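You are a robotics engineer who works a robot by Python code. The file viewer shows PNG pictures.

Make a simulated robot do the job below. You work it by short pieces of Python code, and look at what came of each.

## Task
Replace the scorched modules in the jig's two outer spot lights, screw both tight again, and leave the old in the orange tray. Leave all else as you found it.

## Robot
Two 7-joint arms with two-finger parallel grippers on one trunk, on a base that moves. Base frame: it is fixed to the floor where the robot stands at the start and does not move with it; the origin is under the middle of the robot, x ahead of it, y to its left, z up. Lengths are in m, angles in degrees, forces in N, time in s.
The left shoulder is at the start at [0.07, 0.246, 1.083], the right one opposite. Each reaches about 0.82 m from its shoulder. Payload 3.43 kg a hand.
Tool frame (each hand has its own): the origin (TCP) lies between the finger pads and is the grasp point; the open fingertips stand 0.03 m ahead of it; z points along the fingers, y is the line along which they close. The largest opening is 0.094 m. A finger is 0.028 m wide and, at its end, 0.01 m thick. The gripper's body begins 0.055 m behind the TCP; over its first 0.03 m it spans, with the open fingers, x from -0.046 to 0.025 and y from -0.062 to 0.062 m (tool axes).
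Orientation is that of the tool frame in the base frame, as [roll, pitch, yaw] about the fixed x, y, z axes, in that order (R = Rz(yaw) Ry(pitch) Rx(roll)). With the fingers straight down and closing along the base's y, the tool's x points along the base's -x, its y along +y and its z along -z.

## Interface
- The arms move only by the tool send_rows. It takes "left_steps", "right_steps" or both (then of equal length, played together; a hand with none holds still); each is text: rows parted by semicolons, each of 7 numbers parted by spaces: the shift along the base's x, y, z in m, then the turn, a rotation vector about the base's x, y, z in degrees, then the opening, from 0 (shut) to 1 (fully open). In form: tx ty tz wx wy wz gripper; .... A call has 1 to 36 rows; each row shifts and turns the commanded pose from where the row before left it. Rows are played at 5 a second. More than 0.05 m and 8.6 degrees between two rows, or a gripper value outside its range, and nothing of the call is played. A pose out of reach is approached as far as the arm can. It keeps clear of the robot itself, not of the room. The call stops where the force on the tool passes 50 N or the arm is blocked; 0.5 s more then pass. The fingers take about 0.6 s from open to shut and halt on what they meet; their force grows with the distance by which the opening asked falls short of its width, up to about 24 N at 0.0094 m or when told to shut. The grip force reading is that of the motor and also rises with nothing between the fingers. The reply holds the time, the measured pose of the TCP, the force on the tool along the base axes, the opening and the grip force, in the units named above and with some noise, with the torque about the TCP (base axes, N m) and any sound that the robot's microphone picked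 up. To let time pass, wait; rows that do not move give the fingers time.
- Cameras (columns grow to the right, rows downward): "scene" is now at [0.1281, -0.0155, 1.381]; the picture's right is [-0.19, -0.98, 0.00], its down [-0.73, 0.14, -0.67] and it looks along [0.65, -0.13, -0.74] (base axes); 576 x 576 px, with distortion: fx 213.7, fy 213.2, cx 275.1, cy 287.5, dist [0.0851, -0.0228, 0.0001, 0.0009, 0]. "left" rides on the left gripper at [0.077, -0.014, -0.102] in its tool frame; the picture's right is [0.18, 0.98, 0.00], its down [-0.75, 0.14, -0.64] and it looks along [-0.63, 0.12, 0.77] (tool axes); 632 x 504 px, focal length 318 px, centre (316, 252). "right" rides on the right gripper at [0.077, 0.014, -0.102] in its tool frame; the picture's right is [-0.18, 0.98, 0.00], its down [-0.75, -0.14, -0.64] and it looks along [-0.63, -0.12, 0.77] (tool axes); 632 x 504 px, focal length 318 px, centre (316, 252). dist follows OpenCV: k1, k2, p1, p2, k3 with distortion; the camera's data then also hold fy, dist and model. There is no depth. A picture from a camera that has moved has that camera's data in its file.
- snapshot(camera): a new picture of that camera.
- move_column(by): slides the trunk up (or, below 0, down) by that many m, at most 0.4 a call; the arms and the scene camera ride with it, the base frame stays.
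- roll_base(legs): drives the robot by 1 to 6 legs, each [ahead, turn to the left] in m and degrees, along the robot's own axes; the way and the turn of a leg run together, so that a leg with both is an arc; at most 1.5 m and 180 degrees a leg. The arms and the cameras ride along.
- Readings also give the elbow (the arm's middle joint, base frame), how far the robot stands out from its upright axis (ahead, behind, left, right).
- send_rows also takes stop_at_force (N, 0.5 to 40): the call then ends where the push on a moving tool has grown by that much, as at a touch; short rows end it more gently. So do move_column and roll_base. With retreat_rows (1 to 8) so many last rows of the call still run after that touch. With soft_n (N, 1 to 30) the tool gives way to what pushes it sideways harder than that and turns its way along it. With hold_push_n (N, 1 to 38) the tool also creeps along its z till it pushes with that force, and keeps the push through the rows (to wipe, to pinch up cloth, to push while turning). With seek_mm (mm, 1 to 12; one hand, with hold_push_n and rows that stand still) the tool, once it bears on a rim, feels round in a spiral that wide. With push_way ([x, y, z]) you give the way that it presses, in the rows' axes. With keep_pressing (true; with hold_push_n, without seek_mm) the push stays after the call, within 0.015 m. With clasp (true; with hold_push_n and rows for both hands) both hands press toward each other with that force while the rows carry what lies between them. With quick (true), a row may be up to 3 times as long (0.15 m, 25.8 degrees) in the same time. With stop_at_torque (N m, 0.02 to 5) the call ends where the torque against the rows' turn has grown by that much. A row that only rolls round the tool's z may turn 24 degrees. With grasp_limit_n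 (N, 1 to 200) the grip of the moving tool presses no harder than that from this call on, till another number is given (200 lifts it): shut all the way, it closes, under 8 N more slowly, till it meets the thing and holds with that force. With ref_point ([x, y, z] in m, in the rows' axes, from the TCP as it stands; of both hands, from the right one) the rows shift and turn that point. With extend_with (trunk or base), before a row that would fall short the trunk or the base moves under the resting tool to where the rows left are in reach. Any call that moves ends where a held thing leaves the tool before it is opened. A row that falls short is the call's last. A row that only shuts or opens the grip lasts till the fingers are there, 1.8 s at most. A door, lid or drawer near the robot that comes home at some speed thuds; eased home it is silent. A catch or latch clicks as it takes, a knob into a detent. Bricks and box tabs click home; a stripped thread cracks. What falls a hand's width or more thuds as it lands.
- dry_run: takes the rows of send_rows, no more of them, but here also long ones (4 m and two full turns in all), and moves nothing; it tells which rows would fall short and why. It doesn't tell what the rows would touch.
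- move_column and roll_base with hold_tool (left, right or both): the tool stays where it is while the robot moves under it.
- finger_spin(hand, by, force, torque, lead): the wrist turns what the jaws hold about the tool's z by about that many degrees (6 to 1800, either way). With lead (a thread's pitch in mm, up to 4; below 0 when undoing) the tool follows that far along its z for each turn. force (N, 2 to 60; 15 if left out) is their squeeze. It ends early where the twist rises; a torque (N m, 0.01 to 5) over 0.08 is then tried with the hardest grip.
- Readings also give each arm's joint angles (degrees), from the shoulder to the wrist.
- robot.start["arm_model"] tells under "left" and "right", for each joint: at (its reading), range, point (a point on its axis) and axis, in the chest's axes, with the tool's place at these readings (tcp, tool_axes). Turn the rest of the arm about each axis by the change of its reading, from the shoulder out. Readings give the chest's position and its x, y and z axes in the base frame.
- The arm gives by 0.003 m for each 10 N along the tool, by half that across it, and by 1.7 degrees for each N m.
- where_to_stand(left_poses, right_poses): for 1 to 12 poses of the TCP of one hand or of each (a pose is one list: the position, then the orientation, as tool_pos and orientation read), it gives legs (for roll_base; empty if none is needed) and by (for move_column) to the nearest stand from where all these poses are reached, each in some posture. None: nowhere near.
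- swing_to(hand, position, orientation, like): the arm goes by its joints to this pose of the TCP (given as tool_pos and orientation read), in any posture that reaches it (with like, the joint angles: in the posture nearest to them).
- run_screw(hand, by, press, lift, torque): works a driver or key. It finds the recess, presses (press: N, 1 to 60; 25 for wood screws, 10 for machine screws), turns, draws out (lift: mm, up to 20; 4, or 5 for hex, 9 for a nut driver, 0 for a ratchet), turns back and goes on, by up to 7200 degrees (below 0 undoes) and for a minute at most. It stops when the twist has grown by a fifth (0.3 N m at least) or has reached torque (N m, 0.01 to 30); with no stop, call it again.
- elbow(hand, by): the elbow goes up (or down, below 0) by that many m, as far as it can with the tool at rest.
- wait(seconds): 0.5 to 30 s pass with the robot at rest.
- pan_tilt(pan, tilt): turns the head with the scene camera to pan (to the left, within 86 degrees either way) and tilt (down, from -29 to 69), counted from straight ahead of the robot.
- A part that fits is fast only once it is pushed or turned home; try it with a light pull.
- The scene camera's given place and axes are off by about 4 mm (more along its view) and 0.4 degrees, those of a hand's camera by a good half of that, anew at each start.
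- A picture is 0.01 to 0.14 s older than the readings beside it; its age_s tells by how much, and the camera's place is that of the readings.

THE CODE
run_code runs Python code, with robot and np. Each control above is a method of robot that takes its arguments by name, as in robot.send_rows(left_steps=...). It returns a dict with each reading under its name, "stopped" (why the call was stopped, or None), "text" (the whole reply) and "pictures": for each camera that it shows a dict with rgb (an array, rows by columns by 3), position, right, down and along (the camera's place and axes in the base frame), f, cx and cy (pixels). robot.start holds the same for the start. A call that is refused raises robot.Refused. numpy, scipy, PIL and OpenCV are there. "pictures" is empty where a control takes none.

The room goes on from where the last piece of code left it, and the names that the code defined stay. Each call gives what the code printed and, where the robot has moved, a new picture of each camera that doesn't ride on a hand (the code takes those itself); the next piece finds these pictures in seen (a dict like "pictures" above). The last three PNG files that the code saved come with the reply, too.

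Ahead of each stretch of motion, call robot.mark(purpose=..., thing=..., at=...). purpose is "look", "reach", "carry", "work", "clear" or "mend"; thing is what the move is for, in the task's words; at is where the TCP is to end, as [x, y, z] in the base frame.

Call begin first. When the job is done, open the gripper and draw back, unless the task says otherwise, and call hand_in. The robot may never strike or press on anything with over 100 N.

Request:
begin()

```text
The code runs in /workdir/runs/start0.
t: 0.0
left_tool_pos: [0.4184, 0.0716, 1.0426]
left_orientation: [179.9, 0.0, 180.0]
left_ft_force: [0.8, -0.4, -0.3]
left_moment: [0.02, 0.0, 0.02]
left_opening: 0.0937
left_grasp_force: 0.1
left_joint angles: [166.2, 4.5, 32.4, 108.0, 8.4, -74.4, 57.4]
left_elbow: [0.1627, 0.2521, 1.3573]
right_tool_pos: [0.4342, -0.3422, 1.0429]
right_orientation: [-179.9, 0.0, -180.0]
right_ft_force: [0.3, 1.2, -0.7]
right_moment: [-0.02, 0.0, 0.02]
right_opening: 0.0939
right_grasp_force: 0.1
right_joint angles: [169.6, -7.6, -20.4, 110.7, 32.6, -73.7, -4.1]
right_elbow: [0.1496, -0.2176, 1.3597]
trunk travel left (down, up): [-0.663, 0.177]
robot x, y, heading: [-0.0006, 0.0002, -0.1]
stands out: [0.483, 0.272, 0.32, 0.404]
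chest position: [-0.0006, -0.0012, 1.0816]
chest axes: [[1.0, 0.0, -0.0001], [0.0, 1.0, 0.0001], [0.0001, -0.0001, 1.0]]
head pan, tilt: [-11.2, 48.1]
at 0 s; pictures: scene
```

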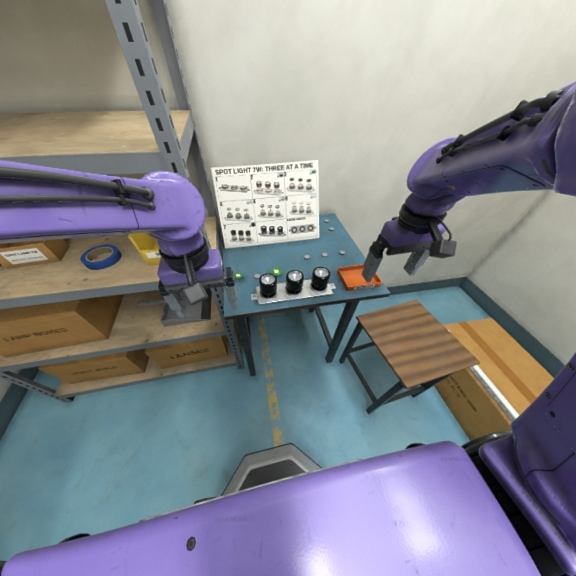

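```python
from PIL import Image
import cv2, json
print(robot.start.keys())
p=robot.start['pictures']['scene']
print({k:v for k,v in p.items() if k!='rgb'})
def sv(pic,name,box=None,s=1):
    im=Image.fromarray(np.asarray(pic['rgb']).astype('uint8'))
    if box: im=im.crop(box)
    if s!=1: im=im.resize((int(im.width*s),int(im.height*s)),Image.BICUBIC)
    im.save(name)
sv(p,'a.png',(200,150,400,330),6)
l=robot.snapshot(camera='left'); r=robot.snapshot(camera='right')
print(l['text'])
sv(l['pictures']['left'],'l.png',None,1.6); sv(r['pictures']['right'],'r.png',None,1.6)
print(robot.start['arm_model'])
```

```text
dict_keys(['stopped', 'text', 't', 'left_tool_pos', 'left_orientation', 'left_ft_force', 'left_moment', 'left_opening', 'left_grasp_force', 'left_joint angles', 'left_elbow', 'right_tool_pos', 'right_orientation', 'right_ft_force', 'right_moment', 'right_opening', 'right_grasp_force', 'right_joint angles', 'right_elbow', 'trunk travel left (down, up)', 'robot x, y, heading', 'stands out', 'chest position', 'chest axes', 'head pan, tilt', 'pictures', 'arm_model'])
{'position': array([ 0.1281, -0.0155,  1.381 ]), 'right': array([-0.1941, -0.981 ,  0.    ]), 'down': array([-0.7306,  0.1446, -0.6673]), 'along': array([ 0.6546, -0.1295, -0.7448]), 'f': 213.7, 'cx': 275.1, 'cy': 287.5, 'fy': 213.2, 'dist': array([ 0.0851, -0.0228,  0.0001,  0.0009,  0.    ]), 'model': 'radial', 'age_s': 0.049}
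taken
{'left': {'at': [166.19, 4.48, 32.35, 107.95, 8.36, -74.39, 57.36], 'range': [[-66.0, 170.0], [-23.0, 147.0], [-147.0, 147.0], [2.0, 144.0], [-164.0, 164.0], [-164.0, 164.0], [-172.0, 172.0]], 'point': [[0.0699, 0.1771, 0.0001], [0.0699, 0.2463, 0.0001], [0.0905, 0.2531, 0.0842], [0.1634, 0.2532, 0.2756], [0.2544, 0.1936, 0.2531], [0.4174, 0.0727, 0.1504], [0.4174, 0.0727, 0.0954]], 'axis': [[0.0, -1.0, 0.0001], [-0.9711, 0.0, 0.2386], [-0.2379, -0.0783, -0.9681], [0.5039, 0.8422, -0.1919], [-0.7166, 0.5316, 0.4515], [-0.7294, -0.467, 0.5], [-0.0004, 0.0002, 1.0]], 'slides': [False, False, False, False, False, False, False], 'tcp': [0.4174, 0.0727, -0.0396], 'tool_axes': [[-1.0, 0.0, -0.0004], [0.0, 1.0, -0.0002], [0.0004, -0.0002, -1.0]]}, 'right': {'at': [169.6, -7.64, -20.42, 110.68, 32.63, -73.75, -4.1], 'range': [[-66.0, 170.0], [-23.0, 147.0], [-147.0, 147.0], [2.0, 144.0], [-164.0, 164.0], [-164.0, 164.0], [-172.0, 172.0]], 'point': [[0.0699, -0.177, 0.0001], [0.0699, -0.2462, 0.0001], [0.0854, -0.2347, 0.0848], [0.1492, -0.2179, 0.2787], [0.2503, -0.2575, 0.2552], [0.4339, -0.3418, 0.1507], [0.4339, -0.3418, 0.0957]], 'axis': [[0.0, -1.0, 0.0001], [0.9836, 0.0, -0.1804], [0.1788, 0.133, 0.9748], [0.3207, 0.9288, -0.1856], [0.807, -0.3705, -0.4598], [-0.0617, -0.8638, -0.5001], [0.0002, -0.0001, -1.0]], 'slides': [False, False, False, False, False, False, False], 'tcp': [0.4339, -0.3418, -0.0393], 'tool_axes': [[-1.0, -0.0001, -0.0002], [-0.0001, 1.0, -0.0001], [0.0002, -0.0001, -1.0]]}}
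at 0 s; pictures: a.png, l.png, r.png
```

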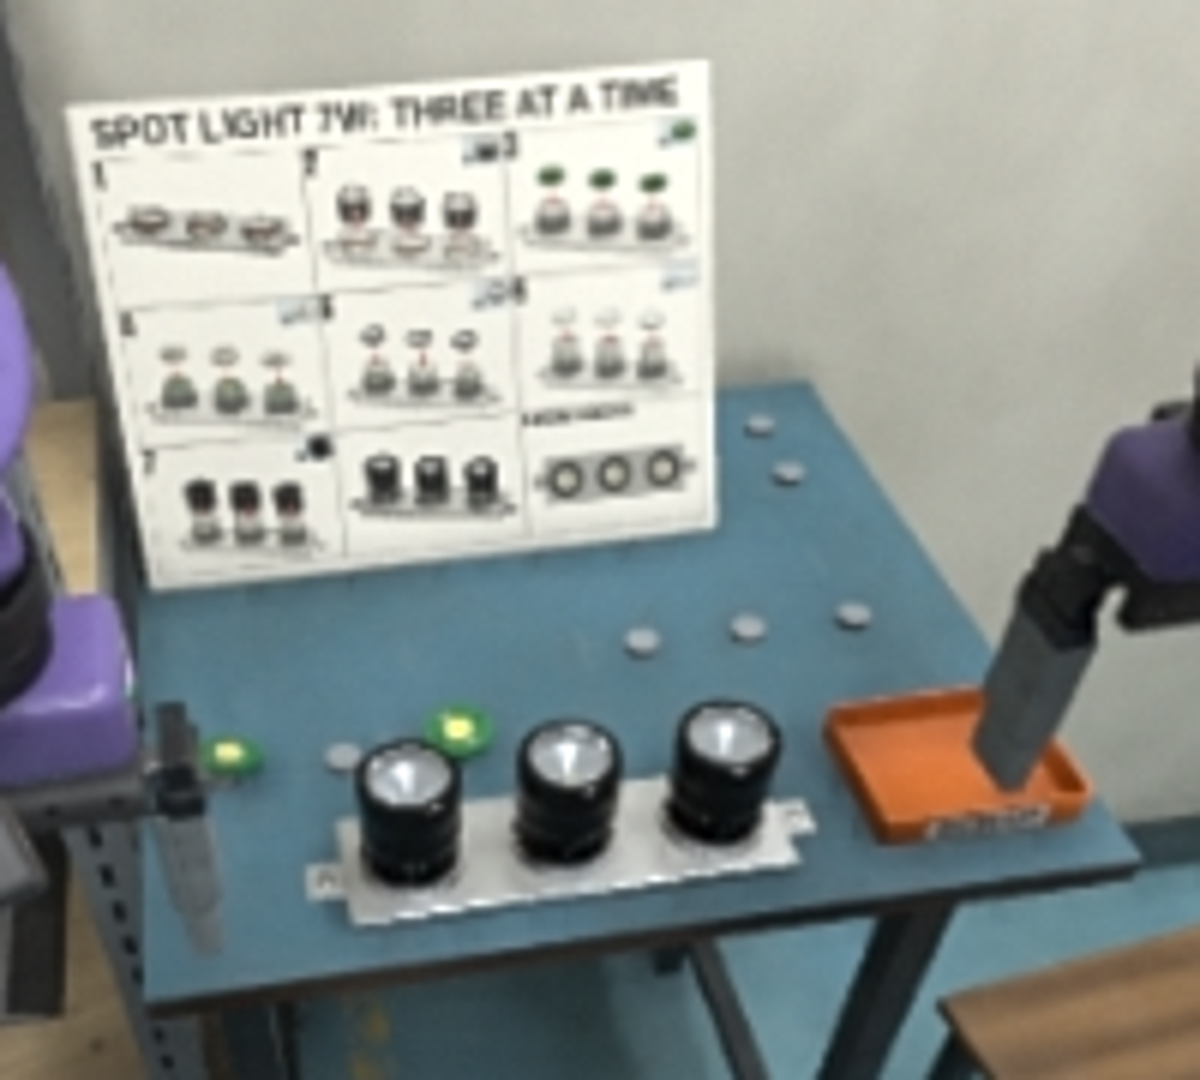

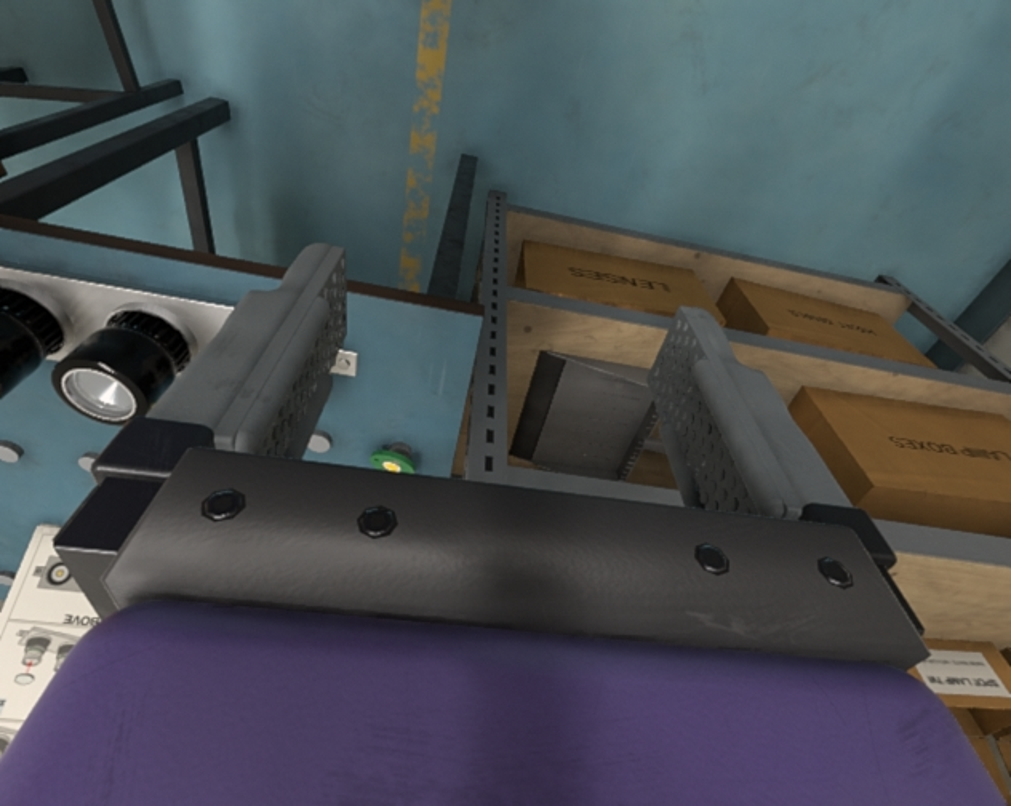

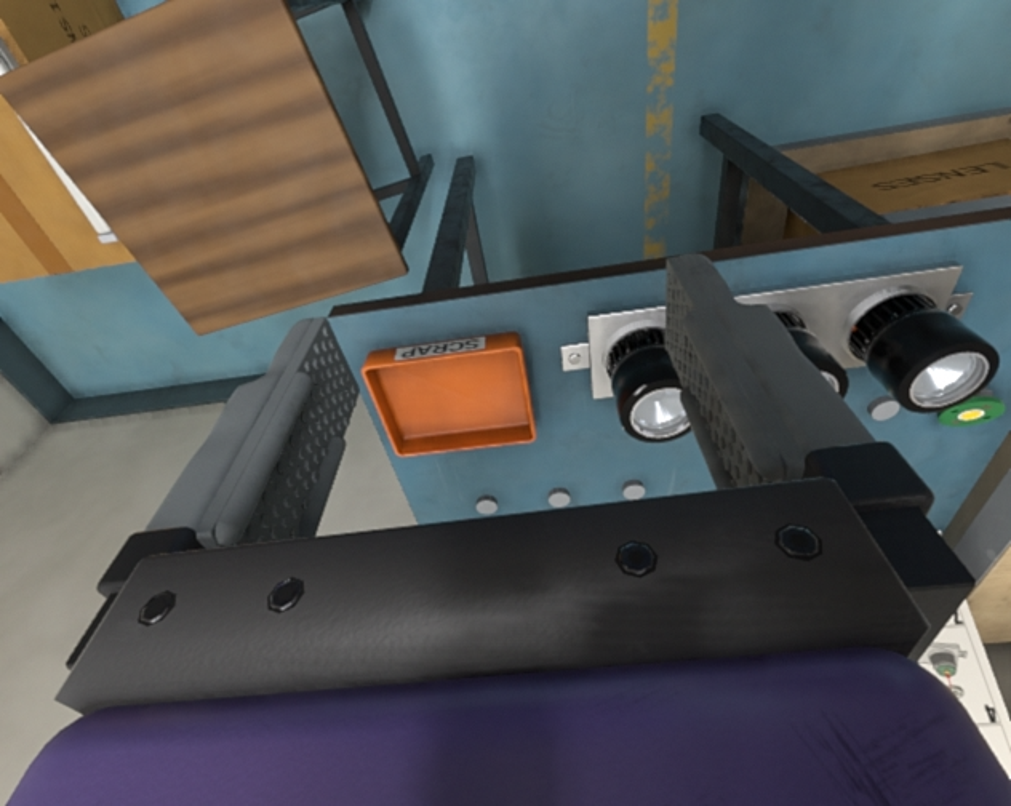

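```python
from scipy.spatial.transform import Rotation as Rot
def ray(p,u,v):
    if 'dist' in p and p.get('dist') is not None:
        K=np.array([[p['f'],0,p['cx']],[0,p.get('fy',p['f']),p['cy']],[0,0,1]])
        x,y=cv2.undistortPoints(np.array([[[u,v]]],float),K,np.array(p['dist']))[0,0]
    else:
        x,y=(u-p['cx'])/p['f'],(v-p['cy'])/p['f']
    d=x*np.array(p['right'])+y*np.array(p['down'])+np.array(p['along'])
    return np.array(p['position']),d/np.linalg.norm(d)
def proj(p,X):
    X=np.atleast_2d(X)-np.array(p['position'])
    c=np.stack([X@p['right'],X@p['down'],X@p['along']],1)
    x,y=c[:,0]/c[:,2],c[:,1]/c[:,2]
    if 'dist' in p and p.get('dist') is not None:
        k1,k2,p1,p2,k3=p['dist']; r2=x*x+y*y; k=1+k1*r2+k2*r2**2+k3*r2**3
        x,y=x*k+2*p1*x*y+p2*(r2+2*x*x), y*k+p1*(r2+2*y*y)+2*p2*x*y
    return np.stack([p['f']*x+p['cx'],p.get('fy',p['f'])*y+p['cy']],1)
def onz(p,u,v,z):
    o,d=ray(p,u,v); return o+d*(z-o[2])/d[2]
def tri(*obs):
    A=np.zeros((3,3));b=np.zeros(3);R=[]
    for p,u,v in obs:
        o,d=ray(p,u,v);M=np.eye(3)-np.outer(d,d);A+=M;b+=M@o;R.append((o,M))
    X=np.linalg.solve(A,b)
    return X.round(4),[round(float(np.linalg.norm(M@(X-o))),4) for o,M in R]
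def snap(c,n=1):
    ps=[robot.snapshot(camera=c)['pictures'][c] for i in range(n)]
    p=dict(ps[-1]); p['rgb']=np.mean([q['rgb'].astype(float) for q in ps],0).round().astype('uint8')
    for k in ['position','right','down','along']: p[k]=np.mean([q[k] for q in ps],0)
    return p
S0=snap('scene',8);L0=snap('left',8);R0=snap('right',8)
for q in (S0,L0,R0): print({k:v for k,v in q.items() if k!='rgb'})
def s6(u,v): return (S0,200+u/6-.5,150+v/6-.5)
def l16(u,v): return (L0,u/1.6-.5,v/1.6-.5)
def r16(u,v): return (R0,u/1.6-.5,v/1.6-.5)
print('lampL top',tri(s6(408,775),l16(97,393),r16(948,380)))
print('lampR top',tri(s6(727,735),r16(660,412)))
print('screwR',tri(s6(795,817),r16(575,357)))
print('screwL',tri(s6(326,882),l16(345,362),r16(953,308)))
print('mod1',tri(s6(229,753),l16(392,467)))
print('mod2',tri(s6(458,729),r16(971,414)))
print('post',tri(s6(853,614),r16(486,505)),tri(s6(748,627),r16(559,497)),tri(s6(642,640),r16(633,490)))
print('table corner',tri(s6(1140,860),r16(331,316)),tri(s6(145,1000),l16(482,315)))
sv(S0,'a.png',(205,155,325,255),9)
```

```text
{'position': array([ 0.1281, -0.0155,  1.381 ]), 'right': array([-0.1941, -0.981 ,  0.    ]), 'down': array([-0.7306,  0.1446, -0.6673]), 'along': array([ 0.6546, -0.1295, -0.7448]), 'f': 213.7, 'cx': 275.1, 'cy': 287.5, 'fy': 213.2, 'dist': array([ 0.0851, -0.0228,  0.0001,  0.0009,  0.    ]), 'model': 'radial', 'age_s': 0.049}
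{'position': array([0.3414, 0.0571, 1.145 ]), 'right': array([-1.848e-01,  9.828e-01,  3.000e-04]), 'down': array([0.7532, 0.1414, 0.6424]), 'along': array([ 0.6313,  0.119 , -0.7664]), 'f': 318.0, 'cx': 316.0, 'cy': 252.0, 'age_s': 0.045}
{'position': array([ 0.3585, -0.3279,  1.1464]), 'right': array([1.843e-01, 9.828e-01, 2.000e-04]), 'down': array([ 0.754 , -0.1415,  0.6414]), 'along': array([ 0.6304, -0.118 , -0.7672]), 'f': 318.0, 'cx': 316.0, 'cy': 252.0, 'age_s': 0.031}
lampL top (array([ 0.5615, -0.109 ,  0.9278]), [0.0302, 0.0219, 0.0147])
lampR top (array([ 0.6057, -0.2656,  0.88  ]), [0.0012, 0.0012])
screwR (array([ 0.5974, -0.3165,  0.8106]), [0.0008, 0.0008])
screwL (array([ 0.6074, -0.0315,  0.8029]), [0.0035, 0.0042, 0.0021])
mod1 (array([0.7478, 0.0126, 0.7818]), [0.0009, 0.0009])
mod2 (array([ 0.5878, -0.1087,  0.9331]), [0.0005, 0.0005])
post (array([ 0.7744, -0.4277,  0.805 ]), [0.0024, 0.0024]) (array([ 0.7724, -0.3503,  0.8079]), [0.0025, 0.0025]) (array([ 0.7743, -0.2751,  0.8081]), [0.0019, 0.0019])
table corner (array([ 0.5232, -0.4893,  0.8174]), [0.0013, 0.0013]) (array([0.5346, 0.0718, 0.8155]), [0.0037, 0.0037])
at 0 s; pictures: a.png
```

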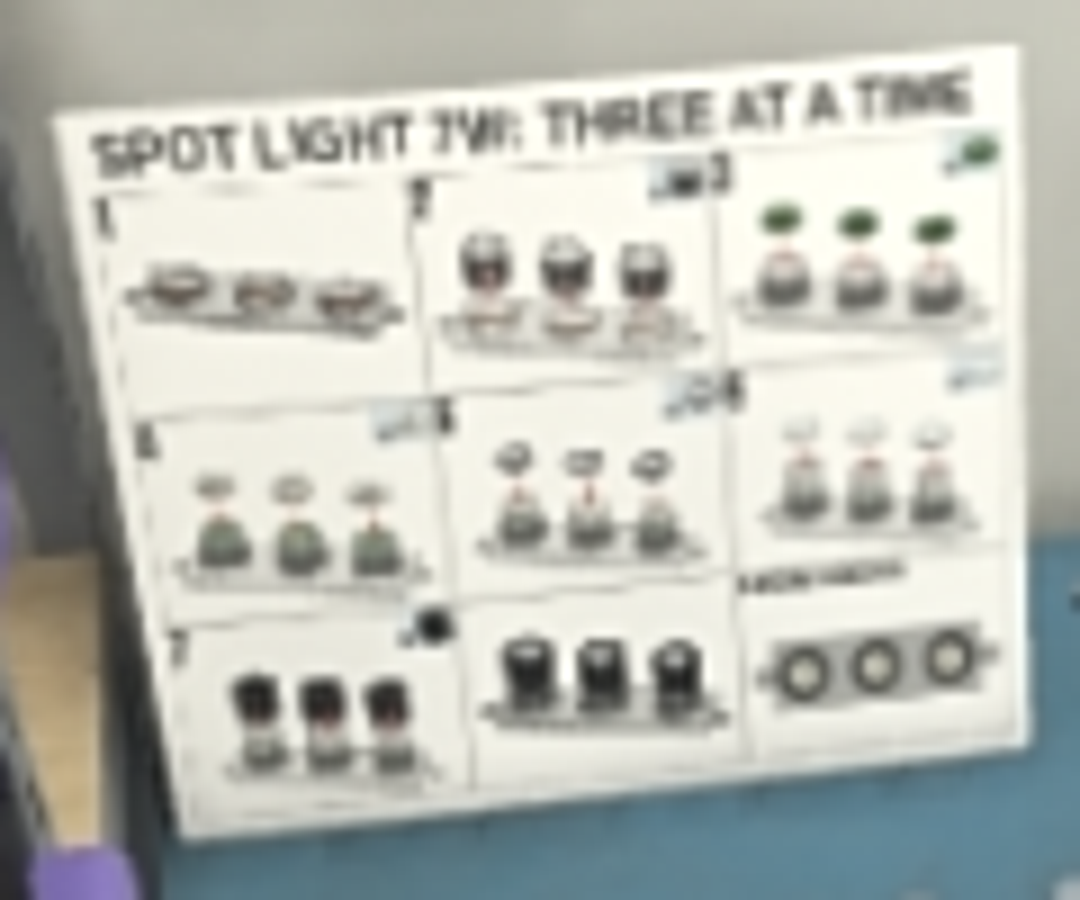

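```python
def rect(p,z,x0,x1,y0,y1,res=0.0006):
    xs=np.arange(x1,x0,-res); ys=np.arange(y1,y0,-res)
    X,Y=np.meshgrid(xs,ys,indexing='ij')
    uv=proj(p,np.stack([X.ravel(),Y.ravel(),np.full(X.size,z)],1)).astype('float32')
    return cv2.remap(np.asarray(p['rgb']),uv[:,0].reshape(X.shape),uv[:,1].reshape(X.shape),cv2.INTER_CUBIC)
Image.fromarray(rect(S0,0.807,0.48,1.15,-0.55,0.15)).save('a.png')
for n,(u,v) in dict(m1=(229,753),m2=(458,729),p0=(343,756),p1=(642,640),p2=(748,627),p3=(853,614),p4=(788,472),p5=(759,424)).items():
    print(n,[onz(*s6(u,v),z).round(3) for z in (0.81,0.825)])
print(tri(s6(408,775),r16(948,380)),tri(s6(568,755),l16(97,393)),tri(s6(229,753),l16(392,467),r16(971,414)),tri(s6(343,756),r16(884,408),l16(318,442)))
Image.fromarray(R0['rgb'][::-1,::-1]).crop((0,160,440,400)).resize((1320,720),Image.BICUBIC).save('r.png')
Image.fromarray(L0['rgb'][::-1,::-1]).crop((312,0,632,400)).resize((960,1200),Image.BICUBIC).save('l.png')
```

```text
m1 [array([0.72 , 0.012, 0.81 ]), array([0.704, 0.011, 0.825])]
m2 [array([ 0.713, -0.134,  0.81 ]), array([ 0.698, -0.131,  0.825])]
p0 [array([ 0.703, -0.058,  0.81 ]), array([ 0.688, -0.057,  0.825])]
p1 [array([ 0.775, -0.275,  0.81 ]), array([ 0.758, -0.268,  0.825])]
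p2 [array([ 0.774, -0.35 ,  0.81 ]), array([ 0.757, -0.342,  0.825])]
p3 [array([ 0.772, -0.426,  0.81 ]), array([ 0.755, -0.415,  0.825])]
p4 [array([ 0.948, -0.445,  0.81 ]), array([ 0.926, -0.433,  0.825])]
p5 [array([ 1.018, -0.447,  0.81 ]), array([ 0.995, -0.435,  0.825])]
(array([ 0.6058, -0.085 ,  0.8854]), [0.0002, 0.0002]) (array([ 0.6063, -0.1749,  0.8787]), [0.0031, 0.0031]) (array([0.7161, 0.0139, 0.8125]), [0.0026, 0.0032, 0.0018]) (array([ 0.7034, -0.0562,  0.8058]), [0.0037, 0.0009, 0.0039])
at 0 s; pictures: a.png, r.png, l.png
```

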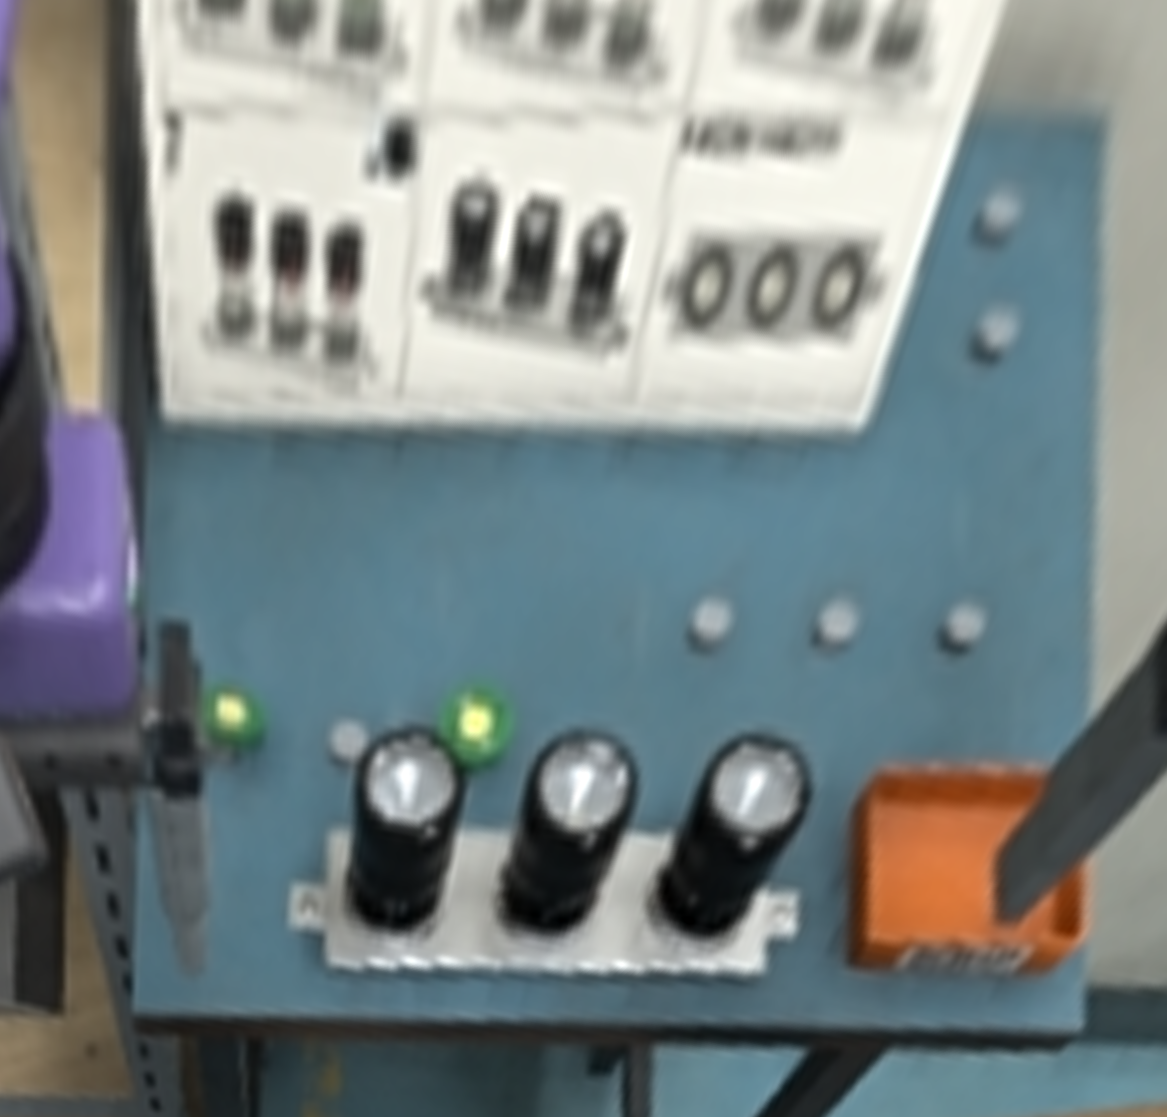

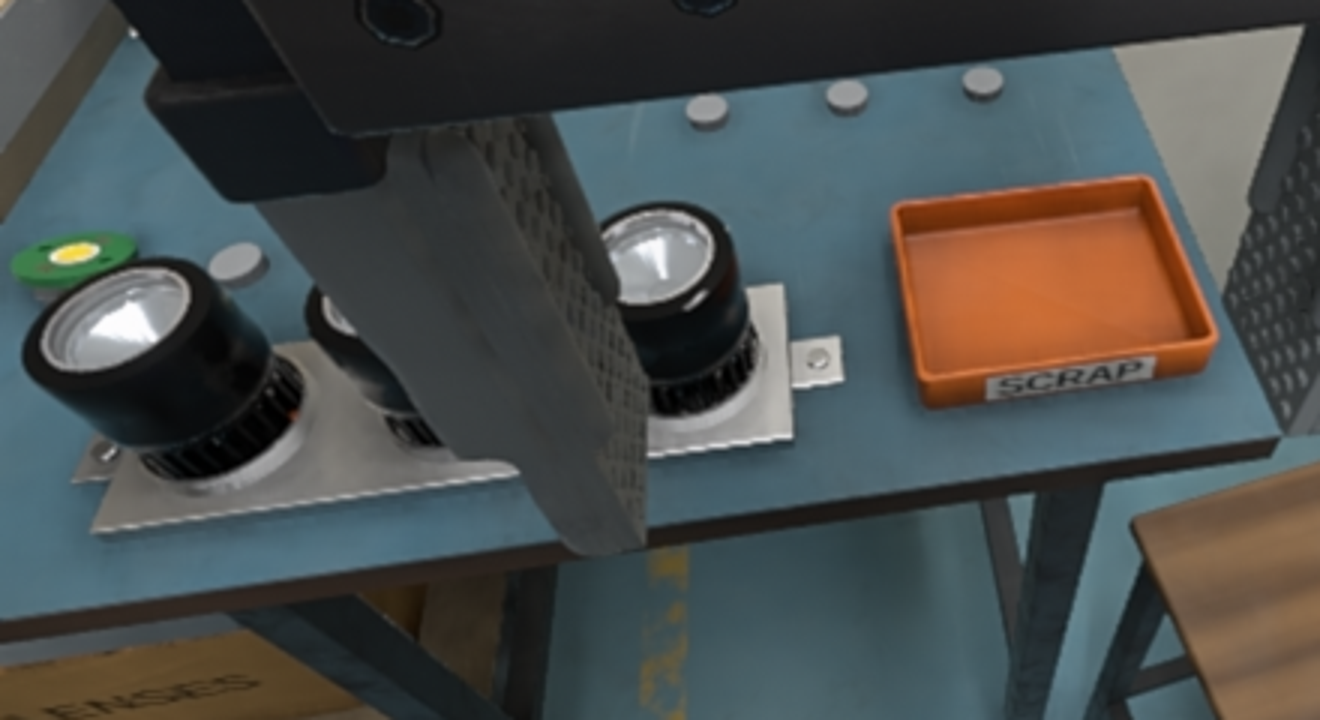

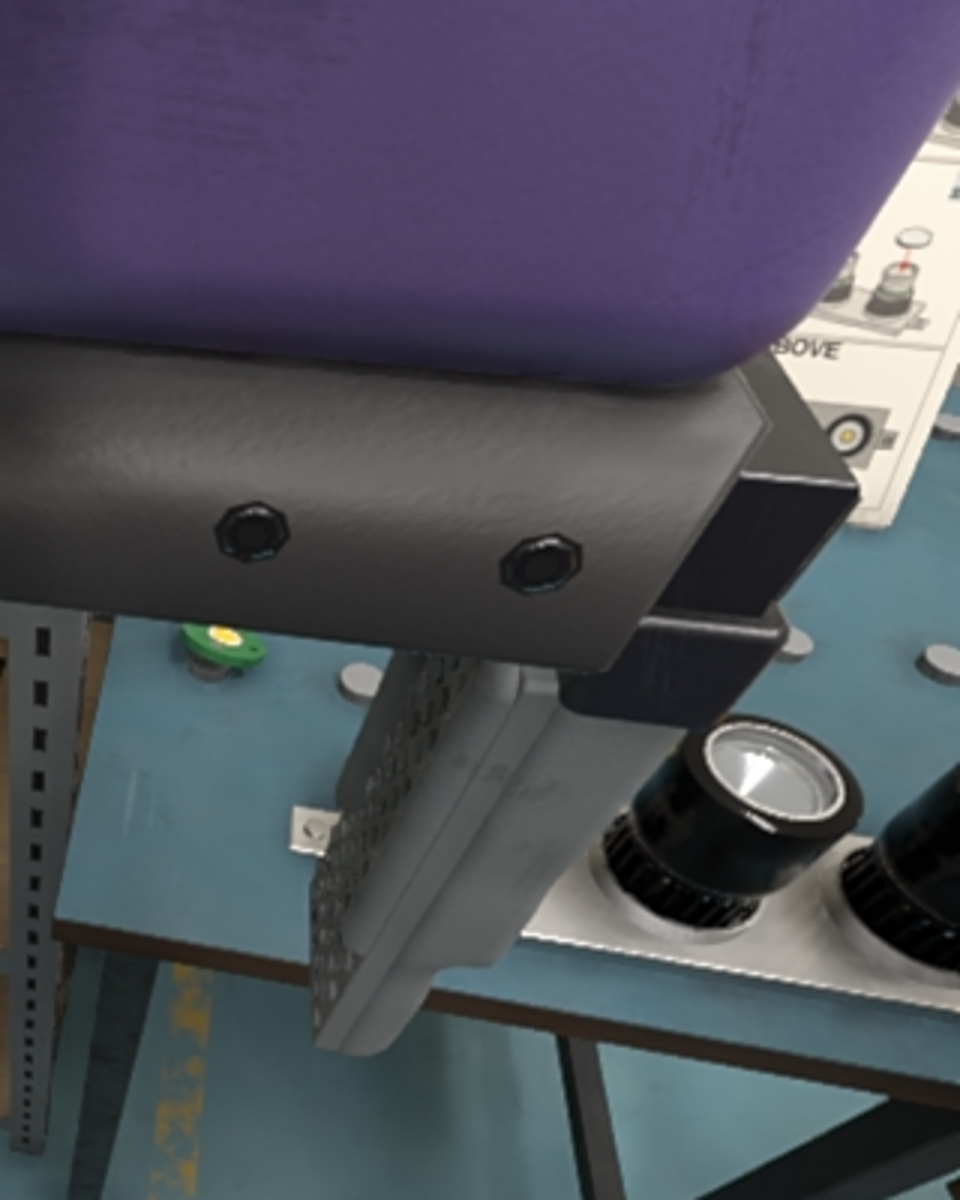

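```python
o=[180,0,180]
poses=[[0.606,-0.265,0.89]+o,[0.606,-0.085,0.89]+o,[0.705,0.012,0.84]+o,[0.772,-0.426,0.835]+o,[0.775,-0.275,0.835]+o,[0.62,-0.42,0.84]+o,[0.76,-0.19,0.86]+o,[0.606,-0.265,0.98]+o]
print(robot.where_to_stand(right_poses=poses)['text'])
# shelf upright, stool
print('stool corner',tri((S0,357,316),r16(407,272)), tri((S0,414,300),r16(198,334)), tri((S0,407,388),r16(270,-20)))
print('base front',onz(S0,270,445,0.25),onz(S0,270,445,0.1))
print('upright', onz(*l16(497,195),0.0), onz(S0,241,366,0))
print('legs',onz(S0,252,374,0),onz(S0,329,361,0),onz(S0,342,362,0),onz(S0,369,412,0))
```

```text
legs: [[0.225, 0.0], [0.0, 15.0]]
by: 0.0
stool corner (array([ 0.6233, -0.5083,  0.5287]), [0.0011, 0.0011]) (array([ 0.6615, -0.8265,  0.5268]), [0.0046, 0.0046]) (array([ 0.3117, -0.5664,  0.4791]), [0.0057, 0.0057])
base front [ 0.25689919 -0.01878065  0.25      ] [ 0.27398131 -0.01921575  0.1       ]
upright [0.70294434 0.10462103 0.        ] [0.71489401 0.09331596 0.        ]
legs [0.65077473 0.02969209 0.        ] [ 0.63733471 -0.47613388  0.        ] [ 0.61599524 -0.55638056  0.        ] [ 3.26892248e-01 -5.86428826e-01  2.22044605e-16]
at 0 s; pictures: scene
```

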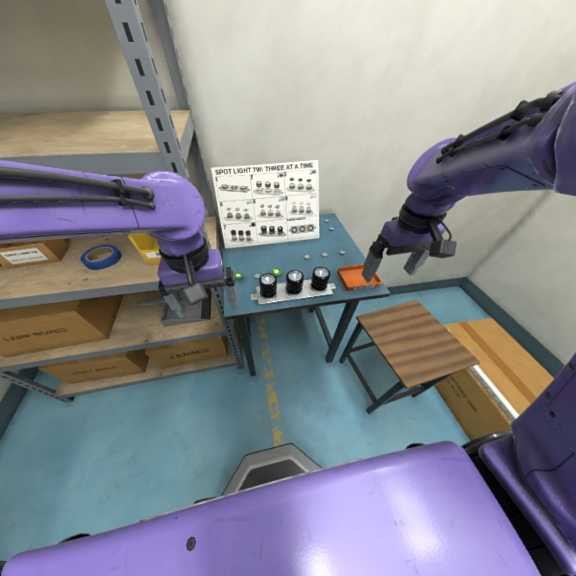

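```python
robot.mark(purpose='reach',thing='right outer spot light',at=[0.624,-0.342,1.043])
r=robot.roll_base(legs=[[0.19,0]],hold_tool='left')
print(r['text'])
S1=snap('scene',6);R1=snap('right',6)
def up(p,name,box=None,s=2):
    im=Image.fromarray(np.asarray(p['rgb'])[::-1,::-1])
    if box: im=im.crop(box)
    im.resize((int(im.width*s),int(im.height*s)),Image.BICUBIC).save(name)
up(R1,'r.png')
sv(S1,'a.png',(170,160,420,380),5)
```

```text
t: 3.6
left_tool_pos: [0.4186, 0.0718, 1.0422]
left_orientation: [179.9, 0.0, 180.0]
left_ft_force: [-0.1, -0.5, 0.0]
left_moment: [-0.01, 0.01, 0.0]
left_opening: 0.0937
left_grasp_force: 0.2
left_joint angles: [170.1, 28.9, 56.3, 135.0, -4.1, -78.6, 91.3]
left_elbow: [0.2895, 0.3643, 1.3407]
right_tool_pos: [0.594, -0.3419, 1.0428]
right_orientation: [-179.9, -0.1, -180.0]
right_ft_force: [0.5, 0.4, 0.3]
right_moment: [-0.04, -0.02, 0.03]
right_opening: 0.0939
right_grasp_force: 0.0
right_joint angles: [169.5, -7.6, -20.4, 110.7, 32.6, -73.7, -4.1]
right_elbow: [0.309, -0.2163, 1.3615]
trunk travel left (down, up): [-0.663, 0.177]
robot x, y, heading: [0.1585, 0.001, -0.1]
stands out: [0.483, 0.272, 0.438, 0.404]
chest position: [0.1605, -0.0001, 1.0823]
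chest axes: [[1.0, 0.0, -0.0006], [0.0, 1.0, 0.0], [0.0006, 0.0, 1.0]]
head pan, tilt: [-11.2, 48.1]
cut short: leg 1
at 4 s; pictures: scene, r.png, a.png
```

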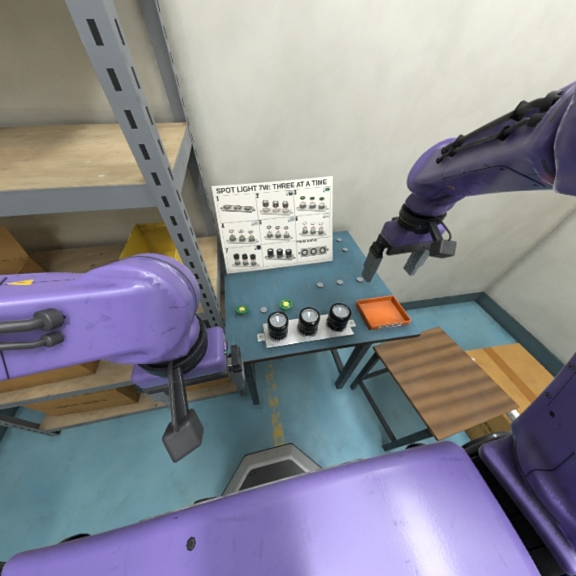

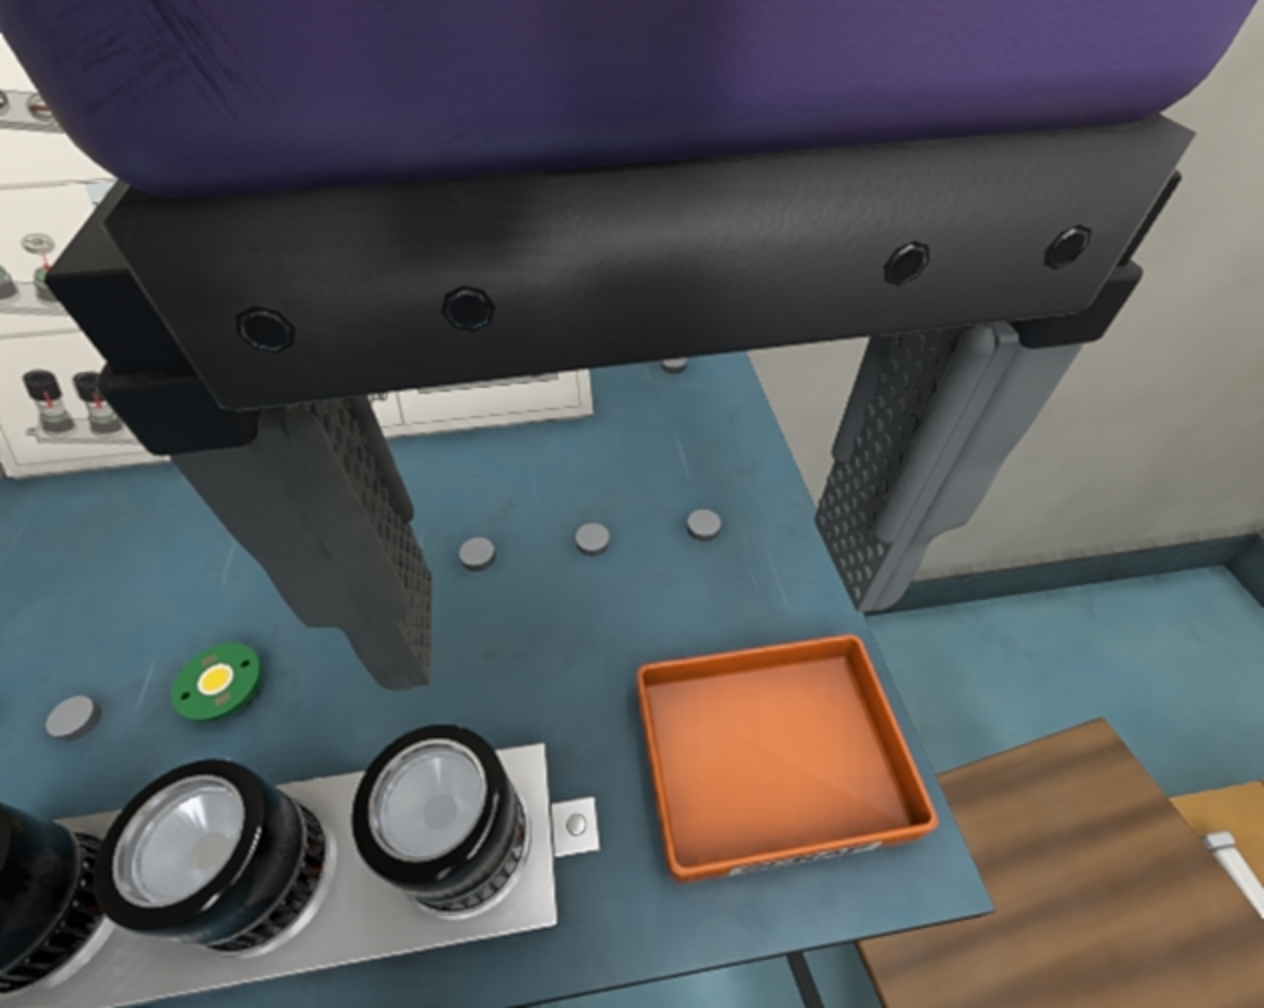

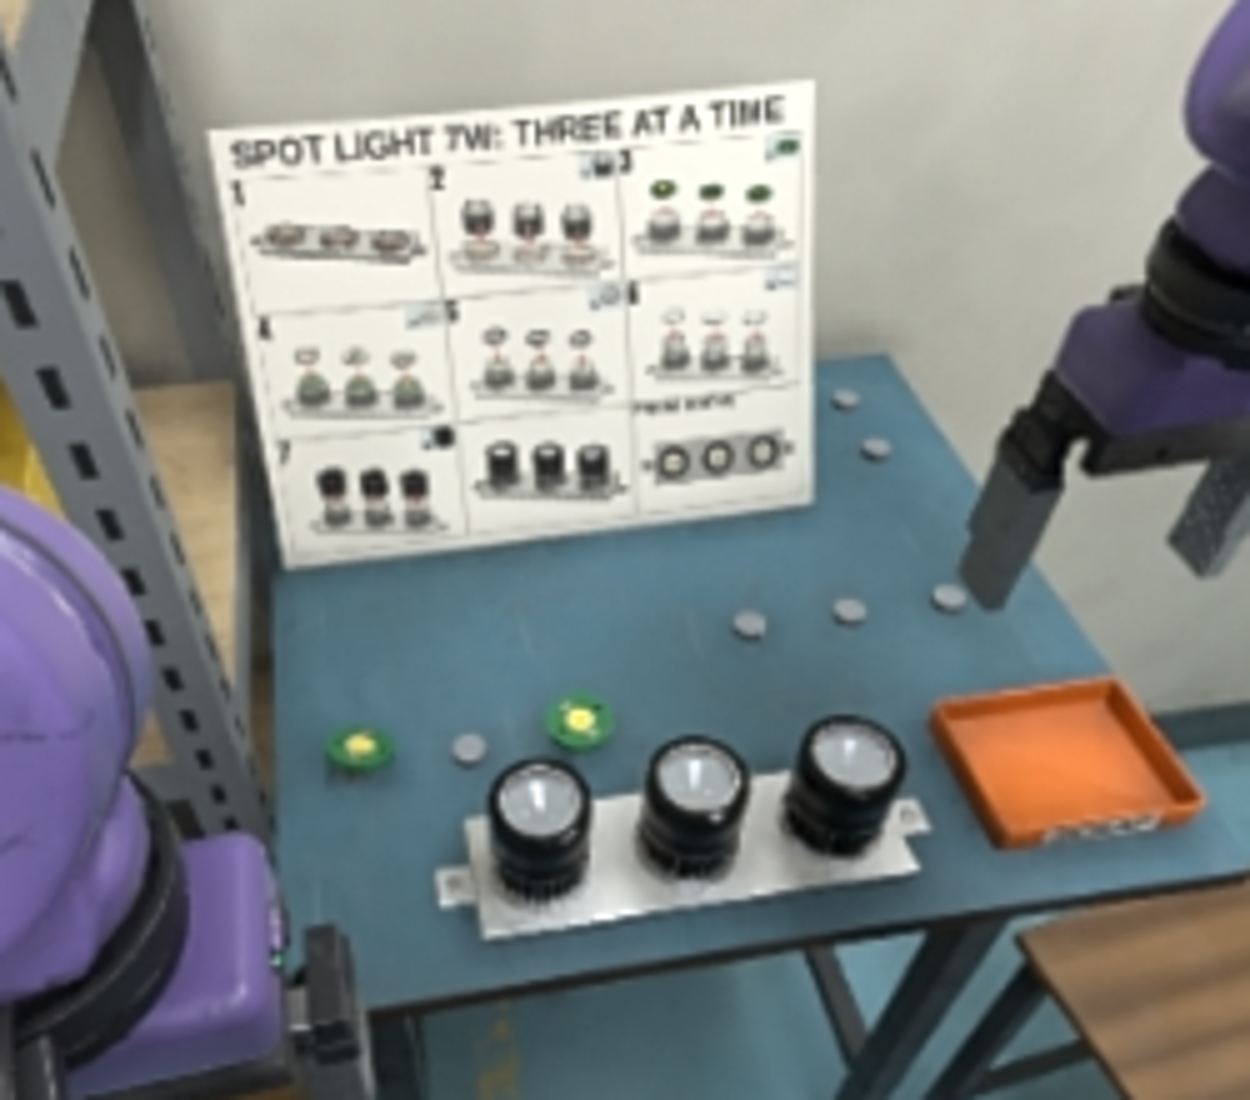

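```python
def U(p,u,v,s=2,box=(0,0)):  # pixel of an upturned enlarged picture -> observation
    uu=box[0]+(u+.5)/s-.5; vv=box[1]+(v+.5)/s-.5
    return (p,631-uu,503-vv)
def U0(u,v): return U(R0,u,v,3,(0,160))
print('screwR',tri(U0(818,359),U(R1,576,824)))
print('p1',tri(U0(707,108),U(R1,477,550)))
print('p2',tri(U0(847,94),U(R1,592,535)))
print('p3',tri(U0(983,80),U(R1,704,521)))
print('p0',tri(U0(236,261),U(R1,71,715)))
print('plate corner',tri(U0(783,284),U(R1,545,744)),tri(U0(792,433),U(R1,556,923)))
print('table corner',tri(U0(1277,437),U(R1,993,908)))
print('tray',tri(U0(893,205),U(R1,640,668)),tri(U0(1149,178),U(R1,858,637)),tri(U0(1216,340),U(R1,935,826)),tri(U0(922,379),U(R1,677,877)))
from scipy.optimize import least_squares, minimize
from scipy.ndimage import map_coordinates, gaussian_filter
from PIL import ImageDraw
def circ(c,r,n=72,a0=0,a1=360):
    a=np.radians(np.linspace(a0,a1,n,endpoint=False)); return np.array(c)+r*np.stack([np.cos(a),np.sin(a),0*a],1)
def show(p,name,center=None,half=80,s=6,circles=(),pts=()):
    # upturned crop round a 3D point (or raw pixel), with overlays; returns box
    H,W=p['rgb'].shape[:2]
    c=proj(p,center)[0] if len(center)==3 else np.array(center)
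    cu,cv_=int(W-1-c[0]),int(H-1-c[1]); box=(cu-half,cv_-half,cu+half,cv_+half)
    im=Image.fromarray(np.asarray(p['rgb'])[::-1,::-1]).crop(box).resize((2*half*s,2*half*s),Image.BICUBIC)
    d=ImageDraw.Draw(im); cols=['red','cyan','yellow','magenta','lime','orange']
    def T(X):
        q=proj(p,X); return np.stack([(W-1-q[:,0]-box[0]+.5)*s-.5,(H-1-q[:,1]-box[1]+.5)*s-.5],1)
    for i,(cc,rr) in enumerate(circles):
        for u,v in T(circ(cc,rr)): d.ellipse((u-1.3,v-1.3,u+1.3,v+1.3),fill=cols[i%6])
    for X in pts:
        u,v=T(X)[0]; d.line((u-6,v,u+6,v),fill='red'); d.line((u,v-6,u,v+6),fill='red')
    im.save(name); return box[:2]
print(show(R1,'a.png',[0.606,-0.265,0.87],70,7,[([0.606,-0.265,0.882],0.03),([0.606,-0.265,0.882],0.0225)]))
print(show(R0,'b.png',[0.606,-0.265,0.87],70,7,[([0.606,-0.265,0.882],0.03),([0.606,-0.265,0.882],0.0225)]))
cur=np.array(r['right_tool_pos'])
for t in ([0.772,-0.426,0.835],[0.715,0.012,0.835],[0.606,-0.085,0.87],[0.606,-0.265,0.87]):
    d=np.array(t)-cur
    print(t,robot.dry_run(right_steps='%f %f %f 0 0 0 1'%tuple(d))['text'])
```

```text
screwR (array([ 0.6005, -0.3156,  0.8071]), [0.0014, 0.0014])
p1 (array([ 0.7727, -0.2738,  0.8105]), [0.001, 0.001])
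p2 (array([ 0.7722, -0.349 ,  0.8088]), [0.0012, 0.0012])
p3 (array([ 0.7698, -0.4247,  0.8088]), [0.0011, 0.0011])
p0 (array([ 0.7028, -0.0565,  0.8113]), [0.0009, 0.0009])
plate corner (array([ 0.6393, -0.3048,  0.8142]), [0.001, 0.001]) (array([ 0.5609, -0.3022,  0.8155]), [0.0014, 0.0014])
table corner (array([ 0.5313, -0.499 ,  0.7999]), [0.0006, 0.0006])
tray (array([ 0.6644, -0.3594,  0.8291]), [0.0009, 0.0009]) (array([ 0.6608, -0.4817,  0.8275]), [0.001, 0.001]) (array([ 0.5642, -0.4774,  0.8283]), [0.0017, 0.0017]) (array([ 0.5657, -0.3561,  0.8318]), [0.001, 0.001])
(151, 327)
(150, 180)
[0.772, -0.426, 0.835] every row is in reach
[0.715, 0.012, 0.835] every row is in reach
[0.606, -0.085, 0.87] every row is in reach
[0.606, -0.265, 0.87] every row is in reach
at 4 s; pictures: scene, a.png, b.png
```

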